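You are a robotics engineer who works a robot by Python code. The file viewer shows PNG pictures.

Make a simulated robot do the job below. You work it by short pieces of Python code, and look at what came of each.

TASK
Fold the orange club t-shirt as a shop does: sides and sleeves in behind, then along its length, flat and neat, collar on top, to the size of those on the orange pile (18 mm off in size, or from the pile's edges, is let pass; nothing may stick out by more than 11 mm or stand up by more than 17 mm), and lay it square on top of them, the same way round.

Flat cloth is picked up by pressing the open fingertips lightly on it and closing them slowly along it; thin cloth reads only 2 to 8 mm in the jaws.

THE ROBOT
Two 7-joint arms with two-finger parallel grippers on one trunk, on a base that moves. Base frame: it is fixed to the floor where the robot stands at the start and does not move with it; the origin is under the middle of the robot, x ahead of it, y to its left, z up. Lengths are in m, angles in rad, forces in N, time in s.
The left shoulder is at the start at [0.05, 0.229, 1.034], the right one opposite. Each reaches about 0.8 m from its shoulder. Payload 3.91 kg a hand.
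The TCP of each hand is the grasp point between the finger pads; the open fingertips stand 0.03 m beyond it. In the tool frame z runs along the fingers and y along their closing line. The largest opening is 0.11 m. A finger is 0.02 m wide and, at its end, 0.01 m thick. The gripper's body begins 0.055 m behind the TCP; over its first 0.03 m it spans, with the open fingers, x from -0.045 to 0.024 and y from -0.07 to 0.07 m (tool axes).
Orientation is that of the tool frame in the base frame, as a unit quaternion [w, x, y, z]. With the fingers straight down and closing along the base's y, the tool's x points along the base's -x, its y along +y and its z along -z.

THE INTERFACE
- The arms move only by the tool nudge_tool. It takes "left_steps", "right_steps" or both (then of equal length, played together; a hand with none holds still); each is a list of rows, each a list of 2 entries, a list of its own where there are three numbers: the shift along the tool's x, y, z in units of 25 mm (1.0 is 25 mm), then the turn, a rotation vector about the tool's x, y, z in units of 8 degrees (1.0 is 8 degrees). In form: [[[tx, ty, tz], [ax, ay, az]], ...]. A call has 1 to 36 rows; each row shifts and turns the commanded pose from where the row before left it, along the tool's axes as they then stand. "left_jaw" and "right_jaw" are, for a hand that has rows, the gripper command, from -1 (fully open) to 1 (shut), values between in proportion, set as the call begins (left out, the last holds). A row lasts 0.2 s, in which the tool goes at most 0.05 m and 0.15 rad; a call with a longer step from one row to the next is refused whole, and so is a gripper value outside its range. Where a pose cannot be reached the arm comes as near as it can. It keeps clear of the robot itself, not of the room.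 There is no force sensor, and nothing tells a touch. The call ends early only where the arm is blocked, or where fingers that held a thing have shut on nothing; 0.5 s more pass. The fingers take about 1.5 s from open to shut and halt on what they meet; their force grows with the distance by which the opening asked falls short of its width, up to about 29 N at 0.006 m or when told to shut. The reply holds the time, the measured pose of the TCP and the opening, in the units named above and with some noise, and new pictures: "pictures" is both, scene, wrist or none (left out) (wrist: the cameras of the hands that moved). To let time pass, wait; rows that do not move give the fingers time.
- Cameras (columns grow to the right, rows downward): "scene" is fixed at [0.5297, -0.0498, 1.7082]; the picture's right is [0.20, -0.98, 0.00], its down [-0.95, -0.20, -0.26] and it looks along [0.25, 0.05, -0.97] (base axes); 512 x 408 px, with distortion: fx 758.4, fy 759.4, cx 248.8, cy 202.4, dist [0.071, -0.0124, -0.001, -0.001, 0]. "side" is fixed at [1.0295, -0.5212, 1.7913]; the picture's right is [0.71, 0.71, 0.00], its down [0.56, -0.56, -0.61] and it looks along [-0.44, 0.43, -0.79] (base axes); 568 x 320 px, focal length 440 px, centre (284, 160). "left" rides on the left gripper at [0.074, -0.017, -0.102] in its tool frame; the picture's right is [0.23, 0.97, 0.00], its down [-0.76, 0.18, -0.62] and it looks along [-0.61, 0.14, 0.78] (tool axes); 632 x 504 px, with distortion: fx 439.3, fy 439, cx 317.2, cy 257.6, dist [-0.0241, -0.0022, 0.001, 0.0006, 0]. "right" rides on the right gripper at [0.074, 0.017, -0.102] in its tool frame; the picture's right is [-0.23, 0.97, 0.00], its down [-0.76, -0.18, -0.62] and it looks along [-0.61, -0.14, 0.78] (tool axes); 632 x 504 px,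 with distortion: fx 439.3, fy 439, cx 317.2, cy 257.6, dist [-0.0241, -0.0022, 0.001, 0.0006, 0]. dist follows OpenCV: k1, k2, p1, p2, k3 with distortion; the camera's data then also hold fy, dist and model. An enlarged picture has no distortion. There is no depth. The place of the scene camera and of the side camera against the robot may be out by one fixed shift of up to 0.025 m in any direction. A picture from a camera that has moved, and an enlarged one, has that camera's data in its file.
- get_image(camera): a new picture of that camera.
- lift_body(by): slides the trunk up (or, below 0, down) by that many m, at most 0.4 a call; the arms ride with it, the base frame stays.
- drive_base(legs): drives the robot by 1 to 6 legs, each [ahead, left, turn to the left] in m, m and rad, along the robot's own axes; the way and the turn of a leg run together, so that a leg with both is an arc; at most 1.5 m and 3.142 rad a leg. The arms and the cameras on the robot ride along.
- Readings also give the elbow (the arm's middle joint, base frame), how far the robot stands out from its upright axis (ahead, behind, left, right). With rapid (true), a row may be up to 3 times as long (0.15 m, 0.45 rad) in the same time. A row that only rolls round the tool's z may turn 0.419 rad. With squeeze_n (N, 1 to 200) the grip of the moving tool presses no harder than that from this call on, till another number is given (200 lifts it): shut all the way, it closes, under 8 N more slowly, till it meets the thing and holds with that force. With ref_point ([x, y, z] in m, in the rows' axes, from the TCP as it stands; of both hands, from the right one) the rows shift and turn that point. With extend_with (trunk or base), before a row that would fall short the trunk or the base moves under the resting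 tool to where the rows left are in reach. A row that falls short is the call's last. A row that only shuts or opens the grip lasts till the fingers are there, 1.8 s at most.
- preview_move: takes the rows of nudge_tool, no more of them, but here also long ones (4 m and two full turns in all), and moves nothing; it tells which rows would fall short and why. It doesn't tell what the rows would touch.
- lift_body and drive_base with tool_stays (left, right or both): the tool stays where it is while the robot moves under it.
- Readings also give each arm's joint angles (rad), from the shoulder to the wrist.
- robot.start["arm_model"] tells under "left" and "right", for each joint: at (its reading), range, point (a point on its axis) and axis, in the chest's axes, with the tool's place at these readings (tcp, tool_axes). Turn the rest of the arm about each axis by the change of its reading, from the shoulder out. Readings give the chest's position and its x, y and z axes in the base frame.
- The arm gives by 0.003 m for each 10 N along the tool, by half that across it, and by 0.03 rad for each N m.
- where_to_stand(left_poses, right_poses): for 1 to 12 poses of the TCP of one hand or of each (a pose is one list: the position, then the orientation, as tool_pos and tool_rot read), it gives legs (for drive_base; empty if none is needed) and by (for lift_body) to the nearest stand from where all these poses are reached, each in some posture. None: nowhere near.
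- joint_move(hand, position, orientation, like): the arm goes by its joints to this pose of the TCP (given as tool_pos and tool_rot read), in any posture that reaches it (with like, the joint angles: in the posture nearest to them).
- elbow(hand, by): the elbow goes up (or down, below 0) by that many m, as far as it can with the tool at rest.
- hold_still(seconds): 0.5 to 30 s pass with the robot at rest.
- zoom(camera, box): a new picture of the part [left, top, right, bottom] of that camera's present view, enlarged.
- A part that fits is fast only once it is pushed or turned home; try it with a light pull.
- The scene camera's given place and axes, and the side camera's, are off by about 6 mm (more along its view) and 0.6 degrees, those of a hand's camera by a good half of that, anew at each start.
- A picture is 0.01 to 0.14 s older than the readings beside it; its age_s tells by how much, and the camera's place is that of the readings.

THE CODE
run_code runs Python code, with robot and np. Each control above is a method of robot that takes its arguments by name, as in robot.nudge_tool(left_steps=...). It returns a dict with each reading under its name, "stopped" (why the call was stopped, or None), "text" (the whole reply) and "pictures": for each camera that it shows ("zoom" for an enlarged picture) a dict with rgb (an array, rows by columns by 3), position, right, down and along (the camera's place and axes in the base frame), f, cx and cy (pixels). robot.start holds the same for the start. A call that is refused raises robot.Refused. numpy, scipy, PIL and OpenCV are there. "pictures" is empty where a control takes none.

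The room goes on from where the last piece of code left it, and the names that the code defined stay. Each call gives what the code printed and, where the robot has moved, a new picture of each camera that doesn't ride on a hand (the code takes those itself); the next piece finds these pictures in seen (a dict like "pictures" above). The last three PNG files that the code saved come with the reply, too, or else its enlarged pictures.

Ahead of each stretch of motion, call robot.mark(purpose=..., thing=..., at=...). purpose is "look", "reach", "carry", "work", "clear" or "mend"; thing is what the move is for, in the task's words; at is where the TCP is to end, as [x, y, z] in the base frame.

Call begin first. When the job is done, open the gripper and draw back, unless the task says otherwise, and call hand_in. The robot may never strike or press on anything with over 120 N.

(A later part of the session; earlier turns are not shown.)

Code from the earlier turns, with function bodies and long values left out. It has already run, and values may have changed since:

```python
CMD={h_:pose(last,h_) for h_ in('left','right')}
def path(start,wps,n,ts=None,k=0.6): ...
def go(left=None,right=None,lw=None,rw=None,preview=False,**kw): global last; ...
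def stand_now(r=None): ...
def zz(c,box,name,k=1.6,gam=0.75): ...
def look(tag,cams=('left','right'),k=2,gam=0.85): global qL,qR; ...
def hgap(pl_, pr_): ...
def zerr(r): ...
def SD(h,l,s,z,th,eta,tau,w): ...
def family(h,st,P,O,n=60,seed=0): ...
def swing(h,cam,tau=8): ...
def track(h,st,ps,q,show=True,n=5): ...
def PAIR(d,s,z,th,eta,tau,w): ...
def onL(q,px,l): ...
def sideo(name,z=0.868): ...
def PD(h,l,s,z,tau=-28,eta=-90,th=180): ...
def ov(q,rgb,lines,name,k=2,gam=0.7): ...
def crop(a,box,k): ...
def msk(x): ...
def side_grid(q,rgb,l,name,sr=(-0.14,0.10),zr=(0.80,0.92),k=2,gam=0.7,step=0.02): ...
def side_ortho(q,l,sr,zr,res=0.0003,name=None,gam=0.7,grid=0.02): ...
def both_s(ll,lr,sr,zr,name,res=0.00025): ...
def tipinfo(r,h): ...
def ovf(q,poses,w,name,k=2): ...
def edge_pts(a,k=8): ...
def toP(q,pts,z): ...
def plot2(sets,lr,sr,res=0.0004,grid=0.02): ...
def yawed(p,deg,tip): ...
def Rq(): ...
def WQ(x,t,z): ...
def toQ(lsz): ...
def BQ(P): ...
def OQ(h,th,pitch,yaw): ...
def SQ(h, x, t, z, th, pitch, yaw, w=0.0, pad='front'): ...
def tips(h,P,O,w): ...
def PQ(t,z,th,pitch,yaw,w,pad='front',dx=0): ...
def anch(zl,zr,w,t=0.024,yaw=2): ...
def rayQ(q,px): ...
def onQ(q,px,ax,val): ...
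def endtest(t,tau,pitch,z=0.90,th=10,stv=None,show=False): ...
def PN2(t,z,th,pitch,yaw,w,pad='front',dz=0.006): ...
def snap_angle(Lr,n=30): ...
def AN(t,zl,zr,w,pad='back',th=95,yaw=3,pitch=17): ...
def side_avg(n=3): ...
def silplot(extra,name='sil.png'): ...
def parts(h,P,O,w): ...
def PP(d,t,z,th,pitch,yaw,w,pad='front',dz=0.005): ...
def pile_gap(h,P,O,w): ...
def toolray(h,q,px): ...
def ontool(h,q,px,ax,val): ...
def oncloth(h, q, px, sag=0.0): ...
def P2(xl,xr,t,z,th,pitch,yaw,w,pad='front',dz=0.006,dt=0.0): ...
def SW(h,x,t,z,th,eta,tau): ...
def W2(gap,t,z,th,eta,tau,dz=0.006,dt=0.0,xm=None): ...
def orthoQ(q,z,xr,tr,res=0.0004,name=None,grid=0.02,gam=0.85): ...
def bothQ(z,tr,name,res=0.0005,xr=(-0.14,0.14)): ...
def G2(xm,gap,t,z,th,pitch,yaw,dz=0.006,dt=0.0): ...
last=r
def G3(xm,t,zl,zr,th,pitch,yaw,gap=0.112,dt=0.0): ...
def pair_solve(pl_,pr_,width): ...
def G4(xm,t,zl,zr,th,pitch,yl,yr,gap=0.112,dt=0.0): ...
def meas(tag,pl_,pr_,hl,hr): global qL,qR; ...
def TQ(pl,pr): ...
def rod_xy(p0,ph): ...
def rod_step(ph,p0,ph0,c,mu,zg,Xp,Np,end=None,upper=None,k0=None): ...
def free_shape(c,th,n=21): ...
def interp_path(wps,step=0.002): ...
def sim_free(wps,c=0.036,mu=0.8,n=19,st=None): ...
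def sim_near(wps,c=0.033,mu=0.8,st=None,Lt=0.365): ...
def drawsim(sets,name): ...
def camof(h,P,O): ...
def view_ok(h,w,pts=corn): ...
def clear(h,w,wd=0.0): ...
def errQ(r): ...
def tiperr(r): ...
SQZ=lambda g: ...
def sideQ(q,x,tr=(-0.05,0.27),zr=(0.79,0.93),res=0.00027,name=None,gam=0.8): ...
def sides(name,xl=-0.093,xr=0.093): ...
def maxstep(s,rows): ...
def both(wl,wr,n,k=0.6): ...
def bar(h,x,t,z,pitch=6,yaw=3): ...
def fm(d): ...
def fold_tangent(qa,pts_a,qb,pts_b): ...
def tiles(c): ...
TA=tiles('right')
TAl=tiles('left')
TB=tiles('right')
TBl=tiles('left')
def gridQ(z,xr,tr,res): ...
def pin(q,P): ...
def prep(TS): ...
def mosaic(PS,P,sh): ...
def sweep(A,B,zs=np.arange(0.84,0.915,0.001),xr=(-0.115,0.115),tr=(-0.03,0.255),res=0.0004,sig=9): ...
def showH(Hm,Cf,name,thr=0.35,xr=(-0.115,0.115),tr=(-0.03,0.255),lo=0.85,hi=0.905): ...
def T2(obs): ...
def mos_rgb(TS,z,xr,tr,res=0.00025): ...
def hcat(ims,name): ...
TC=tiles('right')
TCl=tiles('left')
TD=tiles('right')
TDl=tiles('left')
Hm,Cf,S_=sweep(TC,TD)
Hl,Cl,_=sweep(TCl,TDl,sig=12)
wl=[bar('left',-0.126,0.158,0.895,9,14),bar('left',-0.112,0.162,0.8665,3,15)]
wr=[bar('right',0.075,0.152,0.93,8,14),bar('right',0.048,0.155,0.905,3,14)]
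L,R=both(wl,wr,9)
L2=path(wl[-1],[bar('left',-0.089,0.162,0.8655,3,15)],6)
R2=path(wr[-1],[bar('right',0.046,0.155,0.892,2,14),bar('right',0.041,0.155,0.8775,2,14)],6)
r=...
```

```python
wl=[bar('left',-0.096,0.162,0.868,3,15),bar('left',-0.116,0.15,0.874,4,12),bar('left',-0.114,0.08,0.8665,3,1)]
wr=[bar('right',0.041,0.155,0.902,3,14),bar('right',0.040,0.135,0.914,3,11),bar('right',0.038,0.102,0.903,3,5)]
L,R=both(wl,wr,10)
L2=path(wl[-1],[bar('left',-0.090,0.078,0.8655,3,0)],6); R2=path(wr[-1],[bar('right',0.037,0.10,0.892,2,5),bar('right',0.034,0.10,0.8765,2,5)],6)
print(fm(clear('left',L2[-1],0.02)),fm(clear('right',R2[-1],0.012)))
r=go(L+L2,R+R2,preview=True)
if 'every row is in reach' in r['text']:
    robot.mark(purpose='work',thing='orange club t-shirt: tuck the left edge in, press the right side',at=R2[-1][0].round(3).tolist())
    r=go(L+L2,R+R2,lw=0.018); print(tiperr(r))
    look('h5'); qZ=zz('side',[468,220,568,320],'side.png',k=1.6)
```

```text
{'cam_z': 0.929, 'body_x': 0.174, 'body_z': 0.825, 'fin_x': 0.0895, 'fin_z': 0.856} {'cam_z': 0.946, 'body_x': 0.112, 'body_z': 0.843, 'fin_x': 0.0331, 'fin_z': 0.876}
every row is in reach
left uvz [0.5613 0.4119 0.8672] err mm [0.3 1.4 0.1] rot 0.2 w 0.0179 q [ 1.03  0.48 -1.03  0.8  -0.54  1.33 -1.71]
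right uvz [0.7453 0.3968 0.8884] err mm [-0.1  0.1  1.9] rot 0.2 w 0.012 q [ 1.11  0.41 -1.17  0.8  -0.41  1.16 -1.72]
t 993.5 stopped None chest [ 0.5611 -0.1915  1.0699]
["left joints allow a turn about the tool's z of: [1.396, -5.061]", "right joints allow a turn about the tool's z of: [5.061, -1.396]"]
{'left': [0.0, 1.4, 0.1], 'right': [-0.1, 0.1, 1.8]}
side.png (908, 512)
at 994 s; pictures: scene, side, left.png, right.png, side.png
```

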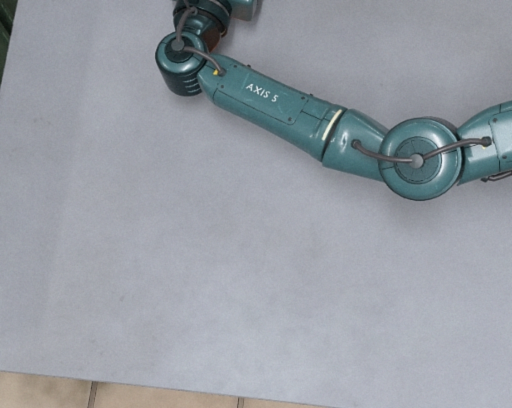

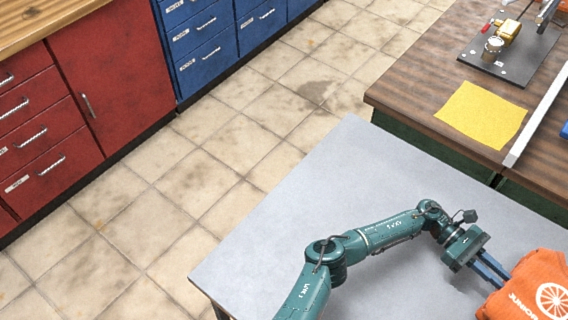

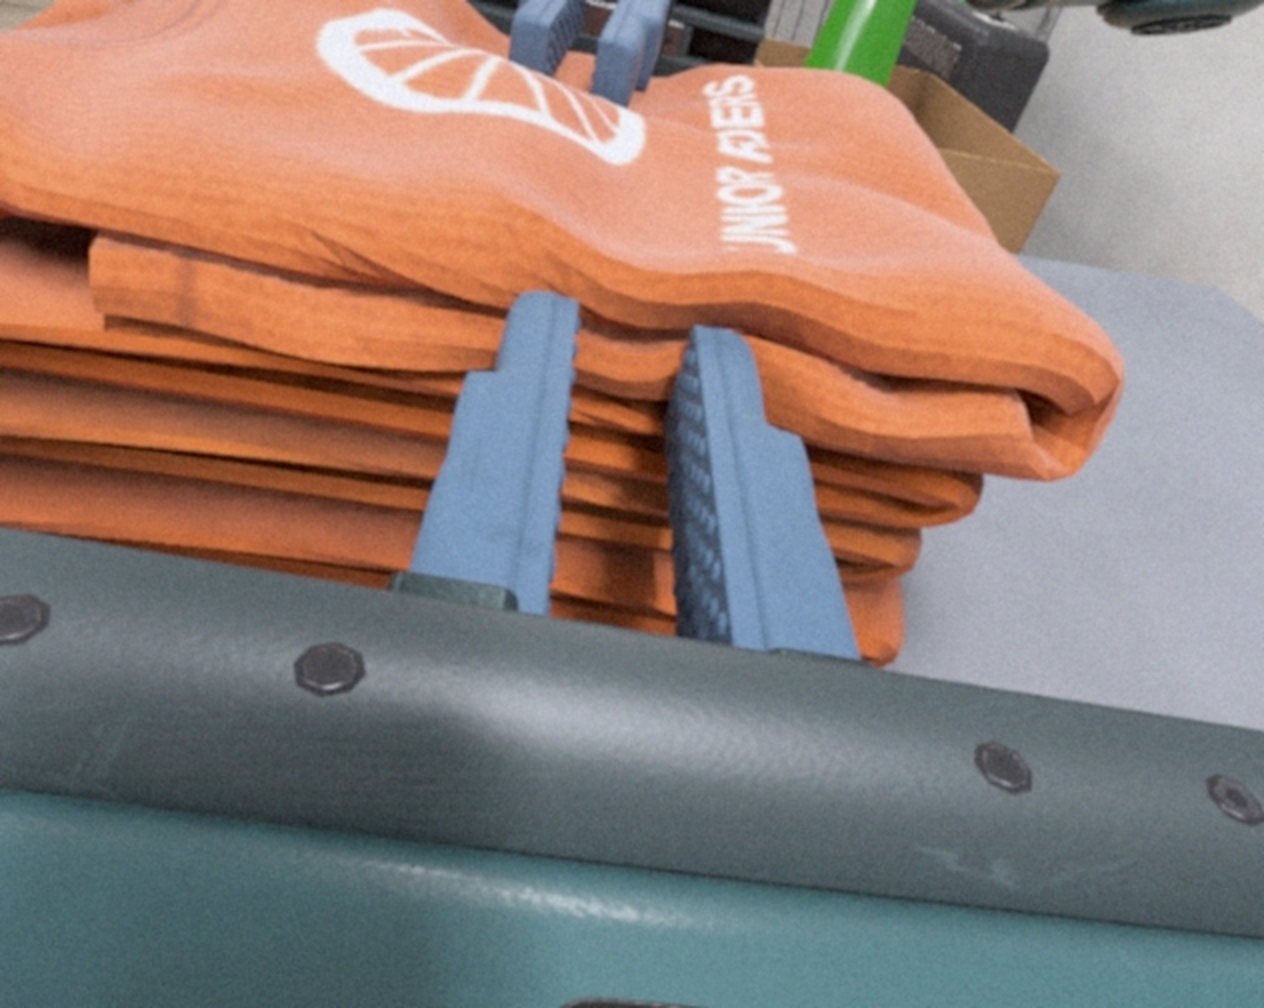

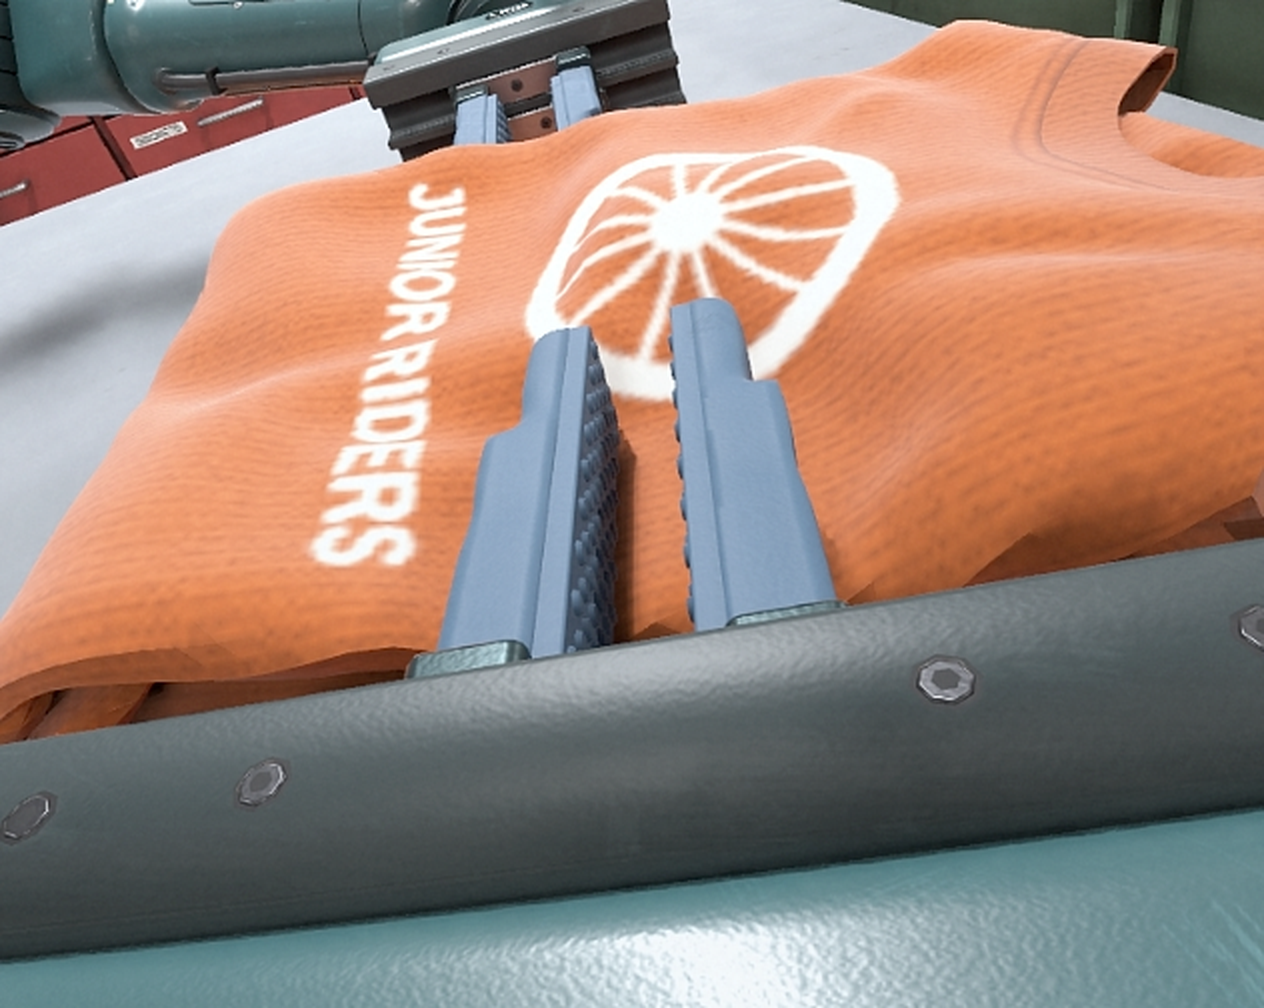

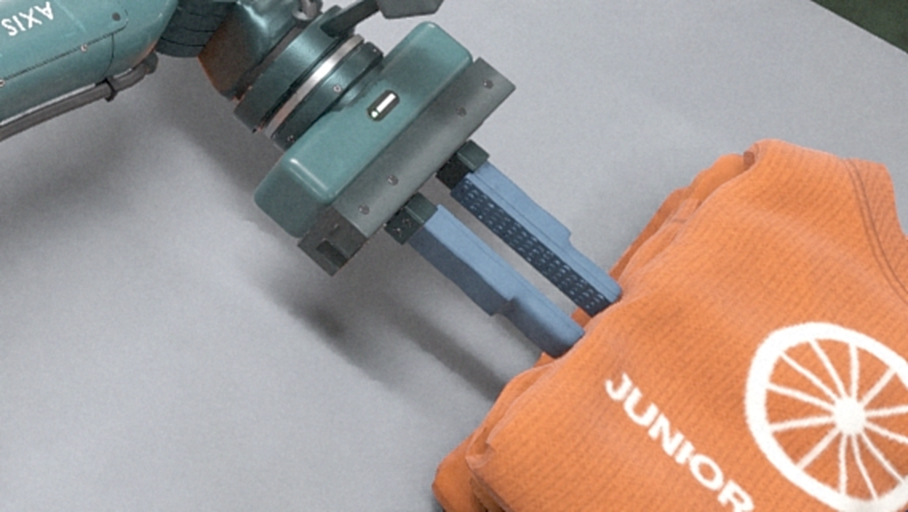

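```python
wl=[bar('left',-0.098,0.078,0.868,3,0),bar('left',-0.114,0.07,0.89,4,0),bar('left',-0.075,0.025,0.917,3,0),bar('left',-0.03,-0.002,0.906,1.5,-1)]
wr=[bar('right',0.034,0.10,0.90,3,5),bar('right',0.034,0.08,0.914,3,3),bar('right',0.032,0.03,0.916,2,1),bar('right',0.029,-0.002,0.906,1.5,-1)]
L,R=both(wl,wr,14)
L2=path(wl[-1],[bar('left',-0.029,0.002,0.880,1,-1)],6); R2=path(wr[-1],[bar('right',0.031,0.002,0.876,1,-1)],6)
print(fm(clear('left',L2[-1],0.0)),fm(clear('right',R2[-1],0.0)))
print(track('left',stand_now(),[CMD['left']]+wl+[L2[-1]],np.array(last['left_joint angles']))[1])
r=go(L+L2,R+R2,preview=True)
if 'every row is in reach' in r['text']:
    robot.mark(purpose='work',thing='orange club t-shirt: crease the fold',at=R2[-1][0].round(3).tolist())
    r=go(L+L2,R+R2,lw=0.0,rw=0.0); print(tiperr(r))
    look('h6'); qZ=zz('side',[468,220,568,320],'side.png',k=1.6)
```

```text
{'cam_z': 0.938, 'body_x': 0.112, 'body_z': 0.836, 'fin_x': 0.0288, 'fin_z': 0.87} {'cam_z': 0.943, 'body_x': 0.114, 'body_z': 0.841, 'fin_x': 0.0308, 'fin_z': 0.875}
     0.0 [ 1.02  0.51 -1.02  0.82 -0.53  1.33 -1.71] elb [0.26 0.17 0.93]
     0.0 [ 1.03  0.59 -1.02  0.94 -0.53  1.3  -1.64] elb [0.24 0.16 0.94]
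     0.0 [ 0.96  0.7  -1.02  1.31 -0.53  1.07 -1.54] elb [0.2  0.15 0.94]
     0.0 [ 0.91  0.67 -1.04  1.42 -0.55  0.95 -1.55] elb [0.21 0.14 0.92]
     0.0 [ 0.87  0.63 -1.03  1.35 -0.54  0.99 -1.62] elb [0.22 0.14 0.91]
1.1722195737320624e-05
every row is in reach
left uvz [0.6076 0.3261 0.8809] err mm [0.  0.8 0.4] rot 0.4 w 0.0 q [ 0.88  0.63 -1.03  1.35 -0.55  0.99 -1.61]
right uvz [0.7246 0.3037 0.8865] err mm [-0.9 -0.2  1. ] rot 0.2 w 0.0 q [ 0.97  0.65 -1.17  1.31 -0.4   1.02 -1.69]
t 998.2 stopped None chest [ 0.5612 -0.192   1.0688]
["left joints allow a turn about the tool's z of: [1.571, -5.411]", "right joints allow a turn about the tool's z of: [5.411, -1.571]"]
{'left': [-0.1, 0.7, 0.2], 'right': [-0.9, -0.3, 1.1]}
side.png (908, 512)
at 998 s; pictures: scene, side, left.png, right.png, side.png
```

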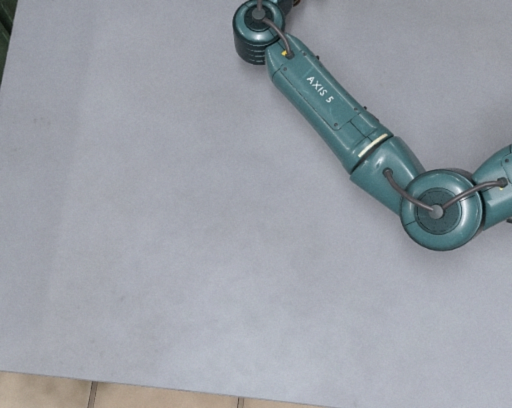

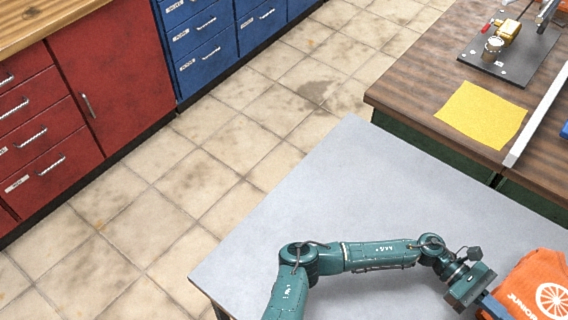

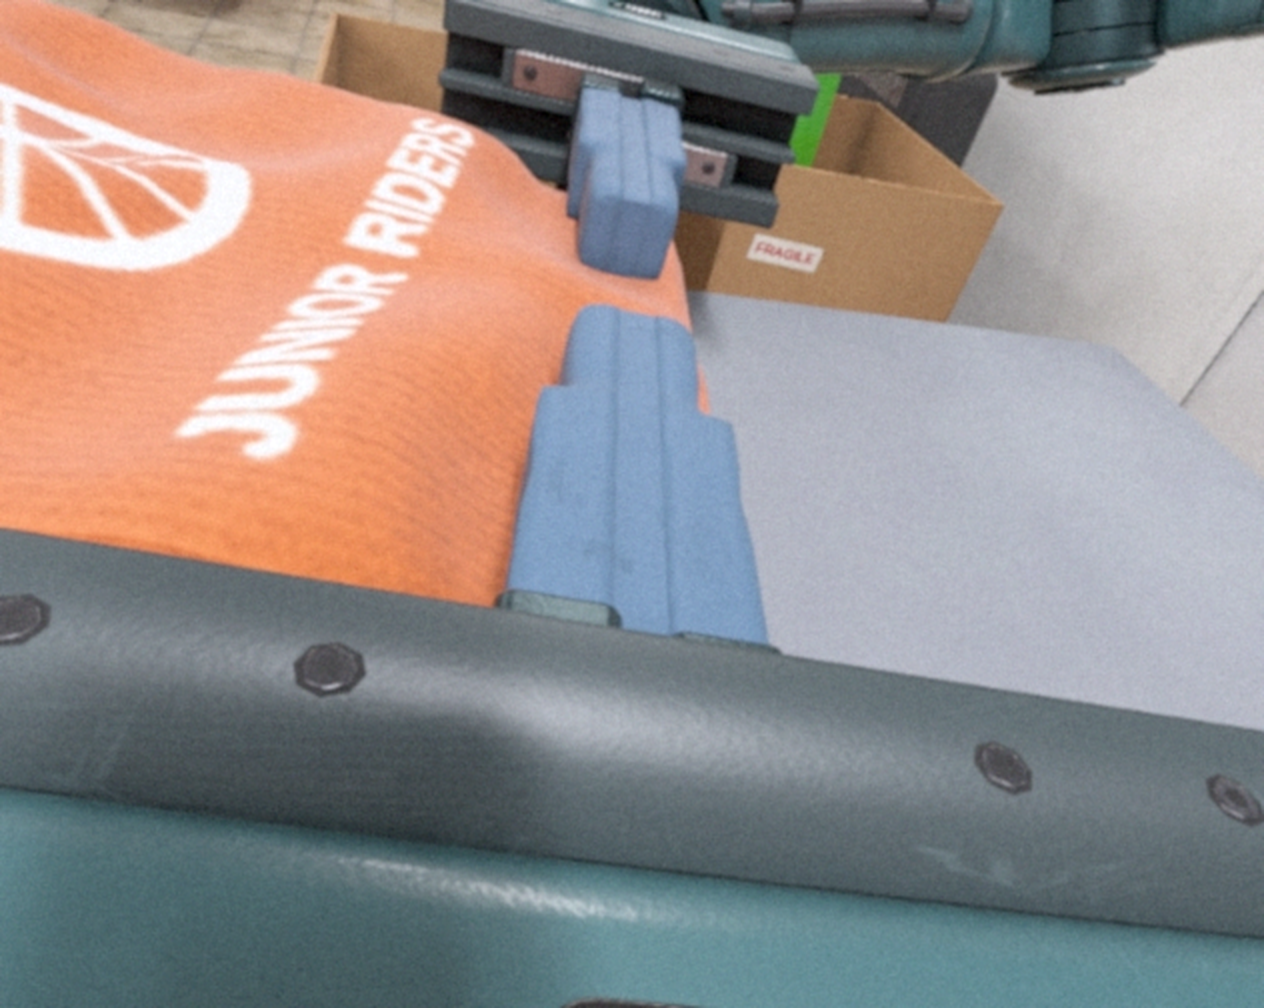

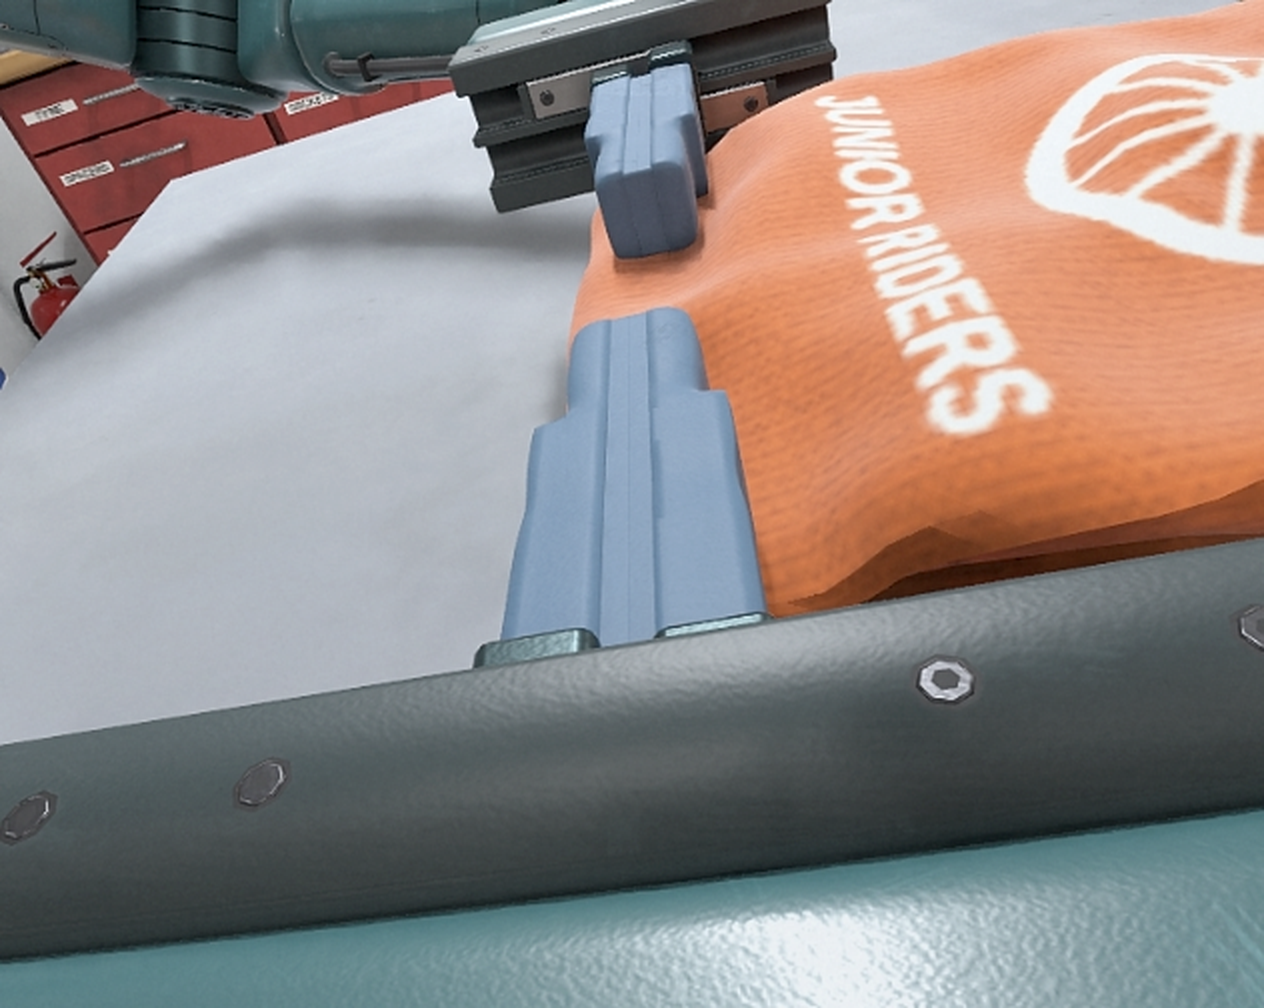

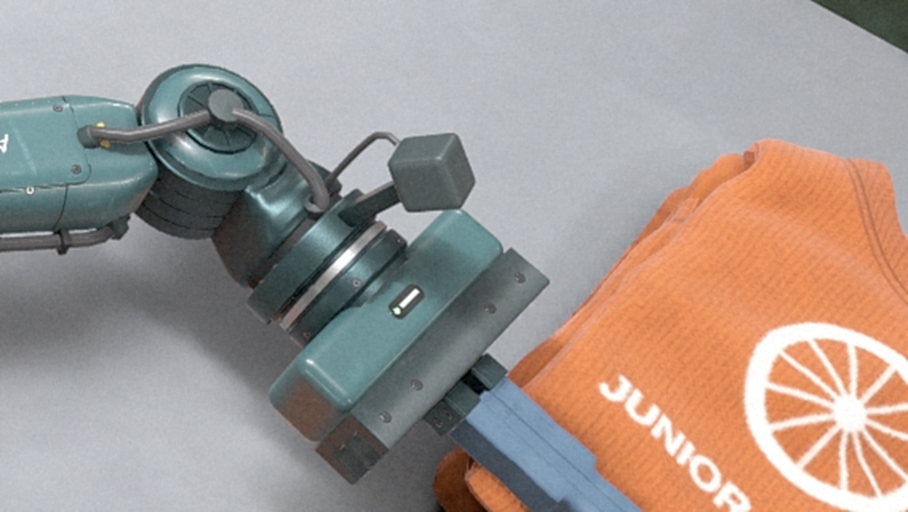

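```python
a=bar('left',-0.029,0.003,0.8755,1,-1); b=bar('right',0.031,0.003,0.8732,1,-1)
r=go(path(CMD['left'],[a],3)+[a]*4,path(CMD['right'],[b],3)+[b]*4); print(tiperr(r))
qZ=zz('side',[468,220,568,320],'side.png',k=1.6)
```

```text
left uvz [0.6077 0.3268 0.8787] err mm [0.  0.5 2.7] rot 0.3 w 0.0 q [ 0.87  0.62 -1.03  1.33 -0.54  1.   -1.63]
right uvz [0.725  0.304  0.8856] err mm [-0.8 -0.9  2.9] rot 0.5 w 0.0 q [ 0.97  0.64 -1.17  1.3  -0.4   1.03 -1.7 ]
t 999.9 stopped None chest [ 0.5611 -0.1926  1.0688]
["left joints allow a turn about the tool's z of: [1.571, -5.411]", "right joints allow a turn about the tool's z of: [5.411, -1.571]"]
{'left': [-0.1, 0.4, 2.7], 'right': [-0.6, -1.0, 3.1]}
side.png (908, 512)
at 1000 s; pictures: scene, side, side.png
```

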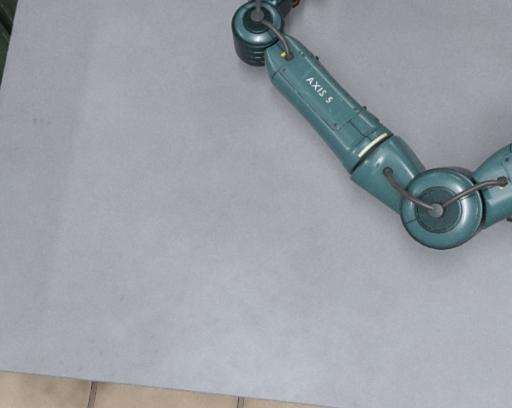

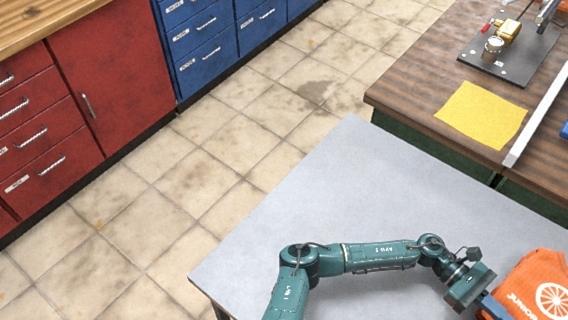

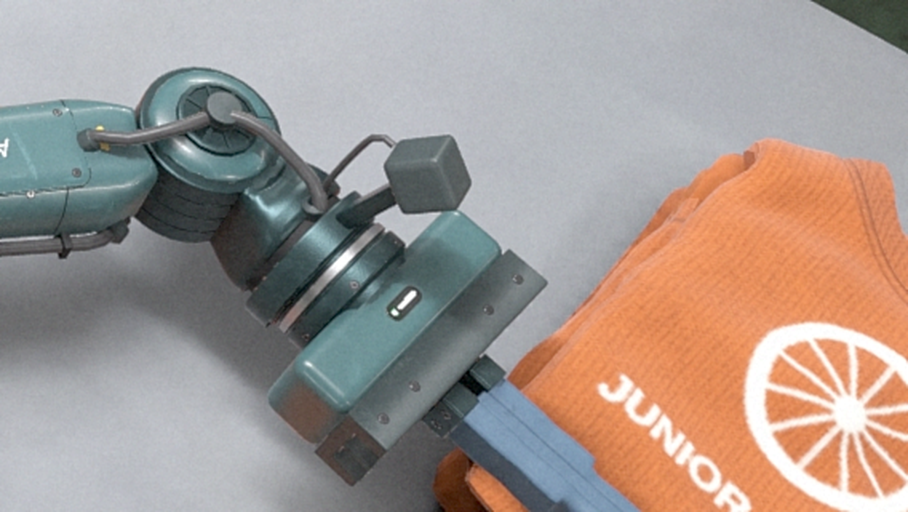

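```python
wl=[bar('left',-0.03,0.004,0.908,3,-1),SQ('left',-0.135,0.075,0.96,270,21,6,0,'mid')]
wr=[bar('right',0.032,0.004,0.908,3,-1),SQ('right',0.135,0.075,0.968,270,21,10,0,'mid')]
L,R=both(wl,wr,10); robot.mark(purpose='look',thing='orange club t-shirt: size and flatness',at=wr[-1][0].round(3).tolist())
r=go(L,R); look('i0',cams=()); TE=tiles('right'); TEl=tiles('left')
wl=[SQ('left',-0.135,0.115,0.96,270,21,6,0,'mid')]; wr=[SQ('right',0.135,0.115,0.968,270,21,10,0,'mid')]
L,R=both(wl,wr,4); r=go(L,R); look('i1',cams=()); TF=tiles('right'); TFl=tiles('left')
Hm,Cf,S_=sweep(TE,TF); showH(Hm,Cf,'h.png')
Hl,Cl,_=sweep(TEl,TFl,sig=12); showH(Hl,Cl,'hl.png',thr=0.25)
hcat([mos_rgb(TEl,0.856,(-0.13,-0.055),(-0.03,0.25)),mos_rgb(TFl,0.856,(-0.13,-0.055),(-0.03,0.25)),mos_rgb(TE,0.866,(0.055,0.13),(-0.03,0.25)),mos_rgb(TF,0.866,(0.055,0.13),(-0.03,0.25))],'o1.png')
```

```text
left uvz [0.5178 0.414  0.9707] err mm [ 0.   1.7 -0.1] rot 0.3 w 0.0 q [ 1.27  0.76 -1.14  1.2  -0.75  1.16 -1.25]
right uvz [0.8377 0.3522 0.9795] err mm [ 0.1 -0.1  0.7] rot 0.2 w 0.0 q [ 1.39  0.8  -1.33  1.22 -0.62  1.09 -1.29]
t 1002.4 stopped None chest [ 0.5612 -0.1913  1.0691]
["left joints allow a turn about the tool's z of: [1.92, -4.887]", "right joints allow a turn about the tool's z of: [4.887, -1.92]"]
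left uvz [0.5259 0.453  0.9709] err mm [0.9 1.3 0.1] rot 0.2 w 0.0 q [ 1.33  0.61 -1.14  0.92 -0.76  1.27 -1.33]
right uvz [0.8443 0.391  0.9792] err mm [-0.5 -0.6  0.4] rot 0.2 w 0.0 q [ 1.42  0.65 -1.31  0.95 -0.62  1.2  -1.35]
t 1003.8 stopped None chest [ 0.5612 -0.1913  1.0691]
["left joints allow a turn about the tool's z of: [1.745, -4.712]", "right joints allow a turn about the tool's z of: [4.887, -1.745]"]
at 1004 s; pictures: scene, side, h.png, hl.png, o1.png
```

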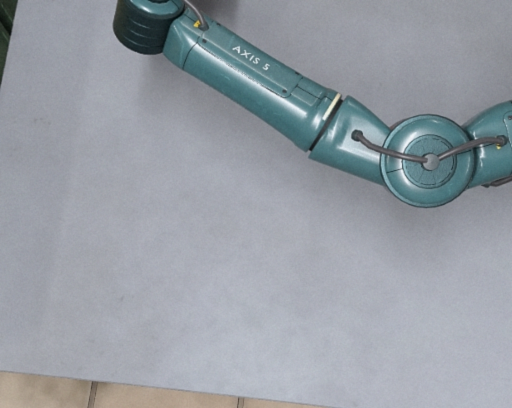

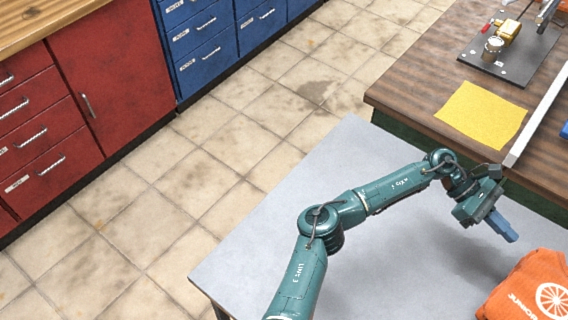

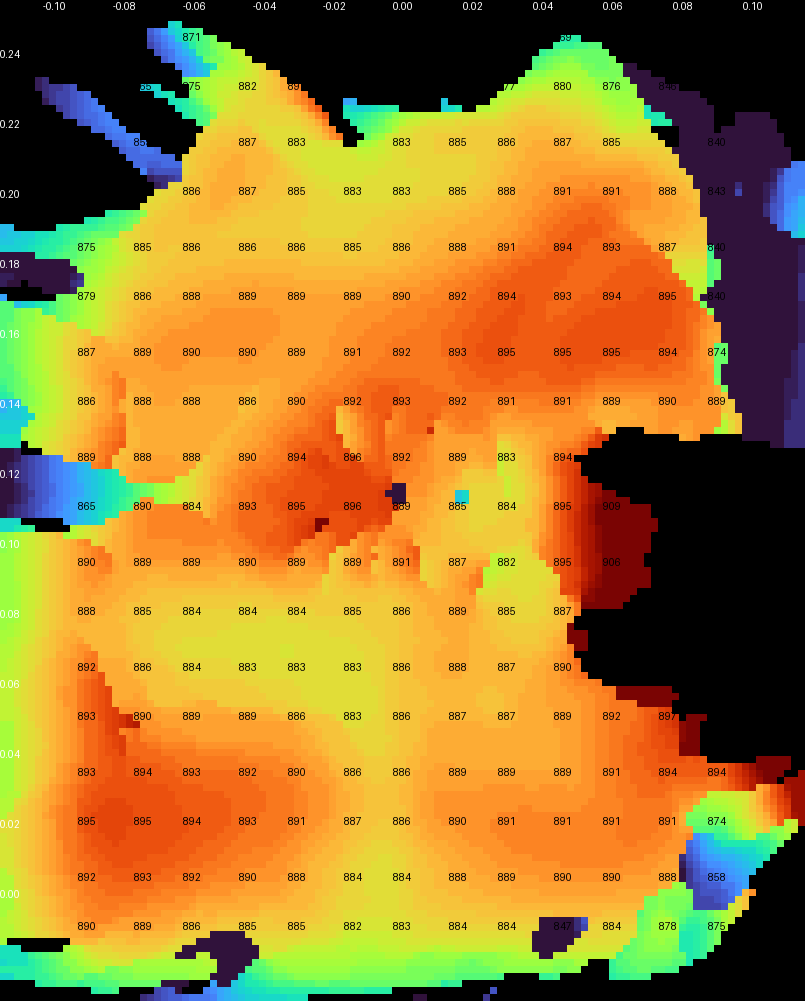

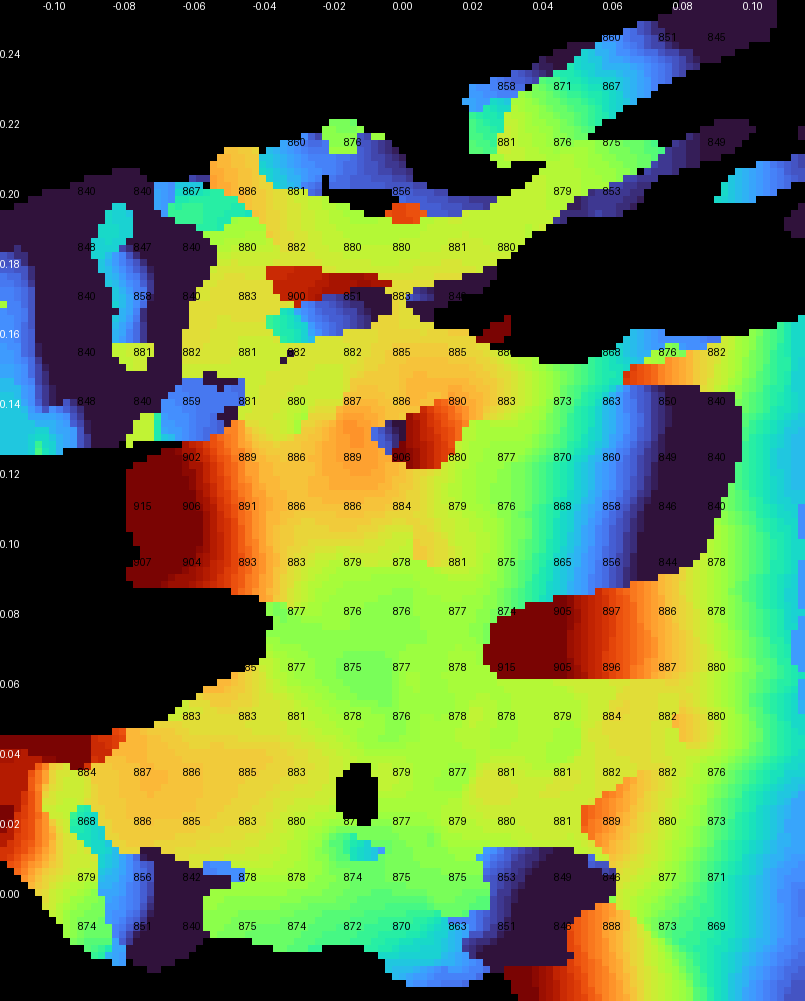

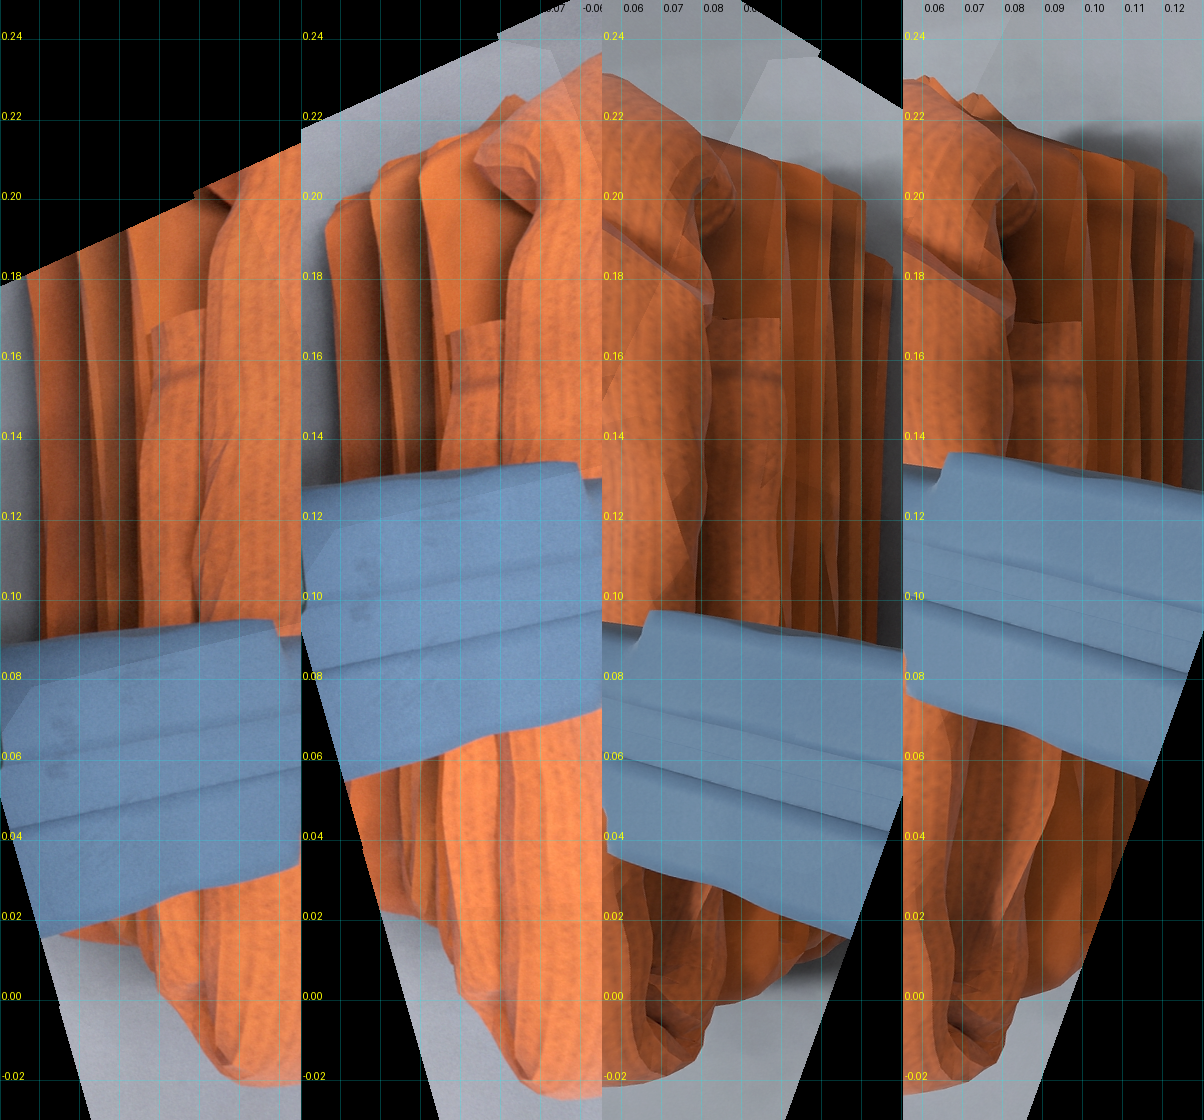

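```python
look('i2'); bothQ(0.882,(-0.05,0.28),'o1.png',res=0.0004,xr=(-0.13,0.13))
```

```text
at 1004 s; pictures: left.png, right.png, o1.png
```

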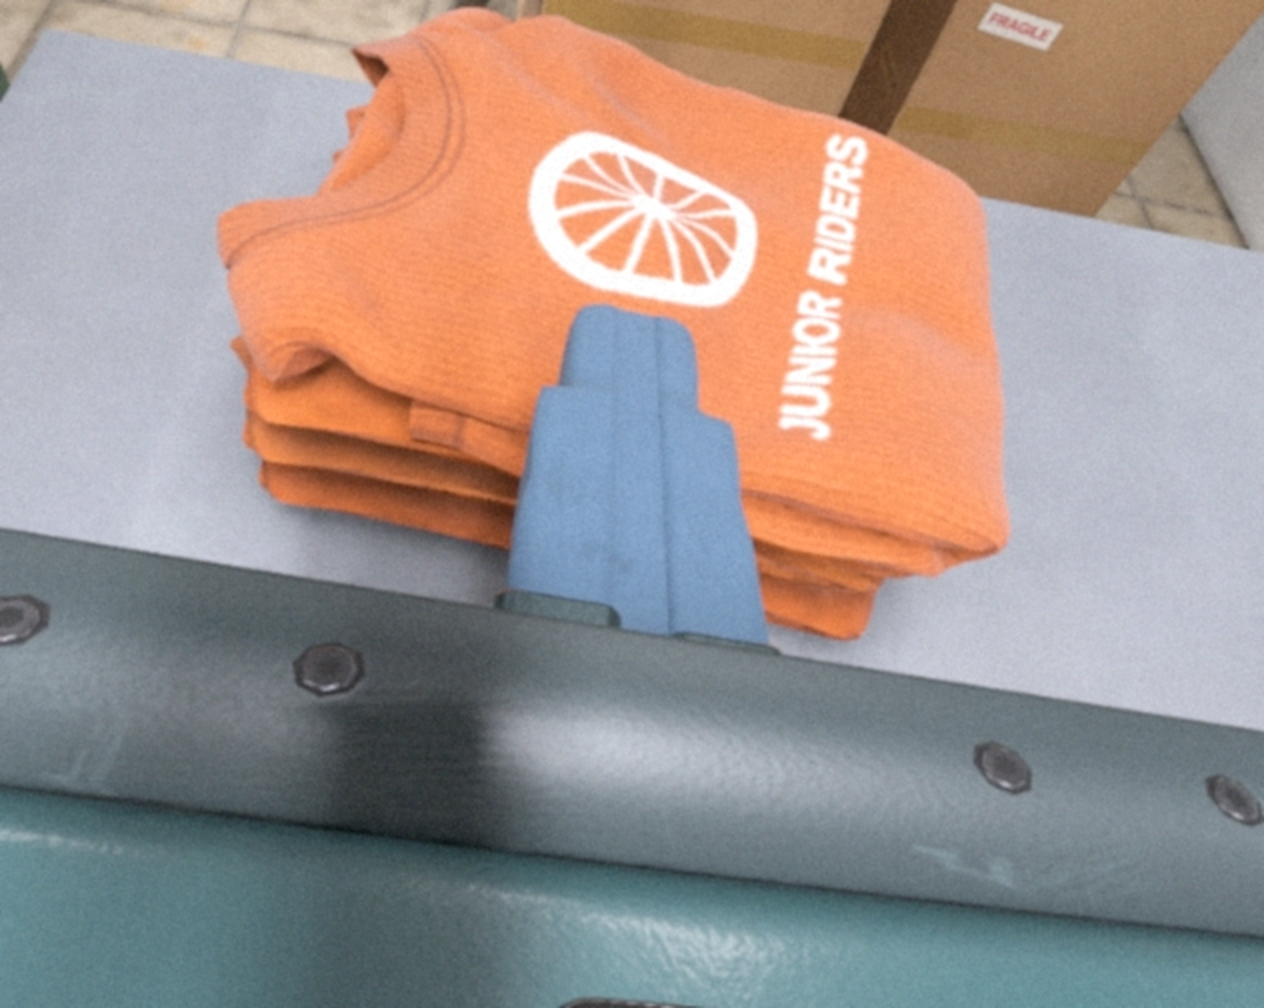

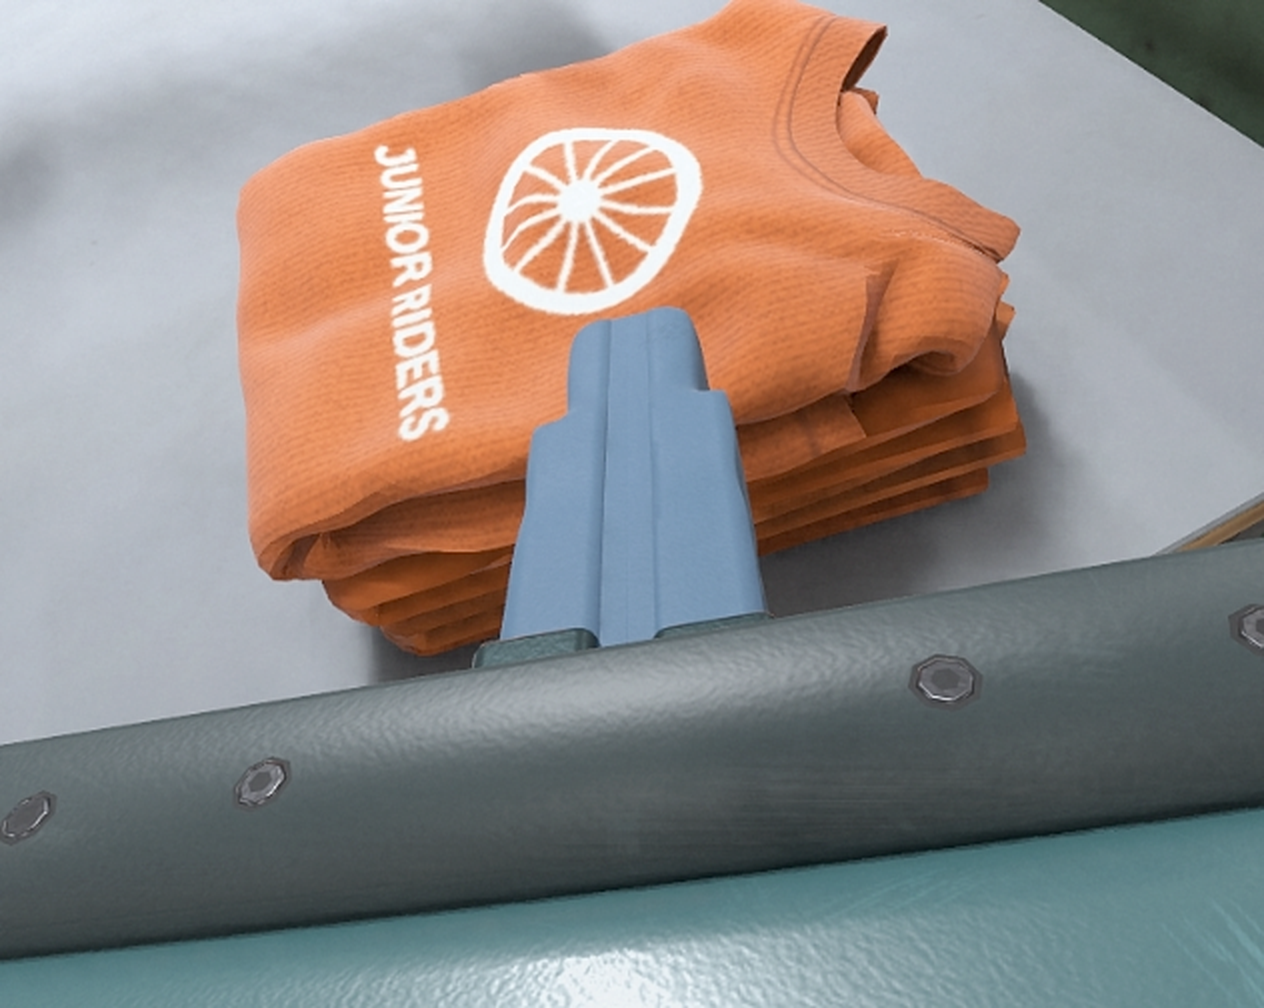

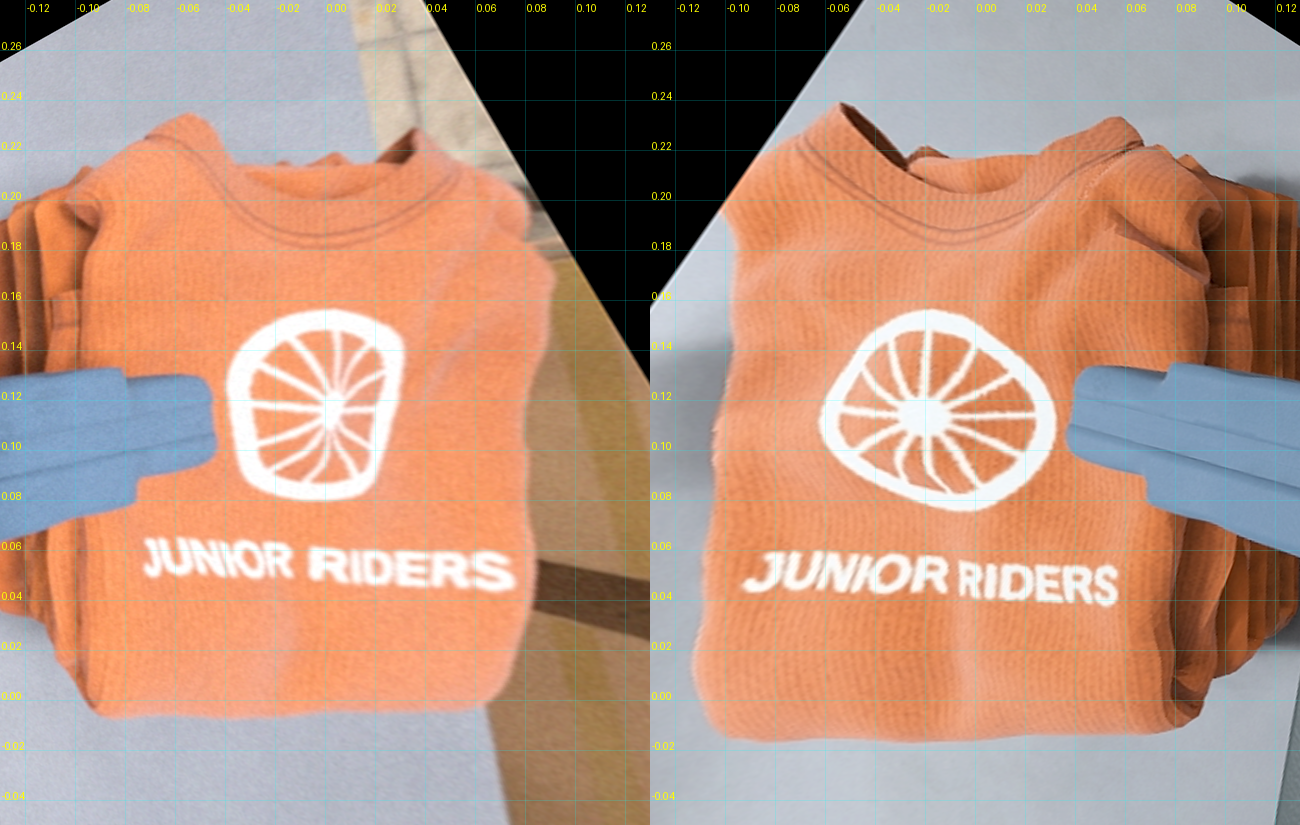

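```python
wl=[bar('left',-0.05,0.113,0.935,27,6),bar('left',-0.014,0.113,0.905,29,6)]
wr=[bar('right',0.06,0.148,0.935,27,13),bar('right',0.022,0.155,0.905,29,15)]
L,R=both(wl,wr,8)
a=bar('left',-0.014,0.113,0.875,29,6); b=bar('right',0.024,0.155,0.8755,29,15)
L2=path(wl[-1],[a],5)+[a]*2; R2=path(wr[-1],[b],5)+[b]*2
for h,p in(('left',a),('right',b)):
    cam,body,fin=parts(h,*p,0.004); print(h,body[np.argsort(np.abs(body[:,0]))[:7]].round(3).tolist(),fin[:,2].min().round(4))
r=go(L+L2,R+R2,preview=True)
if 'every row is in reach' in r['text']:
    robot.mark(purpose='work',thing='orange club t-shirt: pat the middle flat',at=b[0].round(3).tolist())
    r=go(L+L2,R+R2); print(tiperr(r))
    look('i3')
```

```text
left [[-0.069, 0.037, 0.937], [-0.084, 0.176, 0.937], [-0.092, 0.034, 0.895], [-0.095, 0.034, 0.952], [-0.106, 0.073, 0.877], [-0.107, 0.174, 0.895], [-0.11, 0.173, 0.952]] 0.8663
right [[0.066, 0.071, 0.947], [0.089, 0.065, 0.905], [0.092, 0.064, 0.961], [0.103, 0.206, 0.947], [0.109, 0.101, 0.886], [0.114, 0.058, 0.919], [0.125, 0.159, 0.886]] 0.8758
every row is in reach
left uvz [0.6453 0.4285 0.8907] err mm [-0.1  0.5  1.2] rot 0.3 w 0.0 q [ 1.29  0.41 -1.29  0.94 -0.89  1.02 -1.25]
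right uvz [0.74   0.4488 0.9003] err mm [-0.2 -0.5  1.3] rot 0.4 w 0.0 q [ 1.38  0.35 -1.41  0.78 -0.77  0.96 -1.28]
t 1006.9 stopped None chest [ 0.5611 -0.1916  1.0692]
["left joints allow a turn about the tool's z of: [1.745, -4.887]", "right joints allow a turn about the tool's z of: [4.712, -1.745]"]
{'left': [-0.2, 0.5, 1.2], 'right': [-0.2, -0.6, 1.4]}
at 1007 s; pictures: scene, side, left.png, right.png
```

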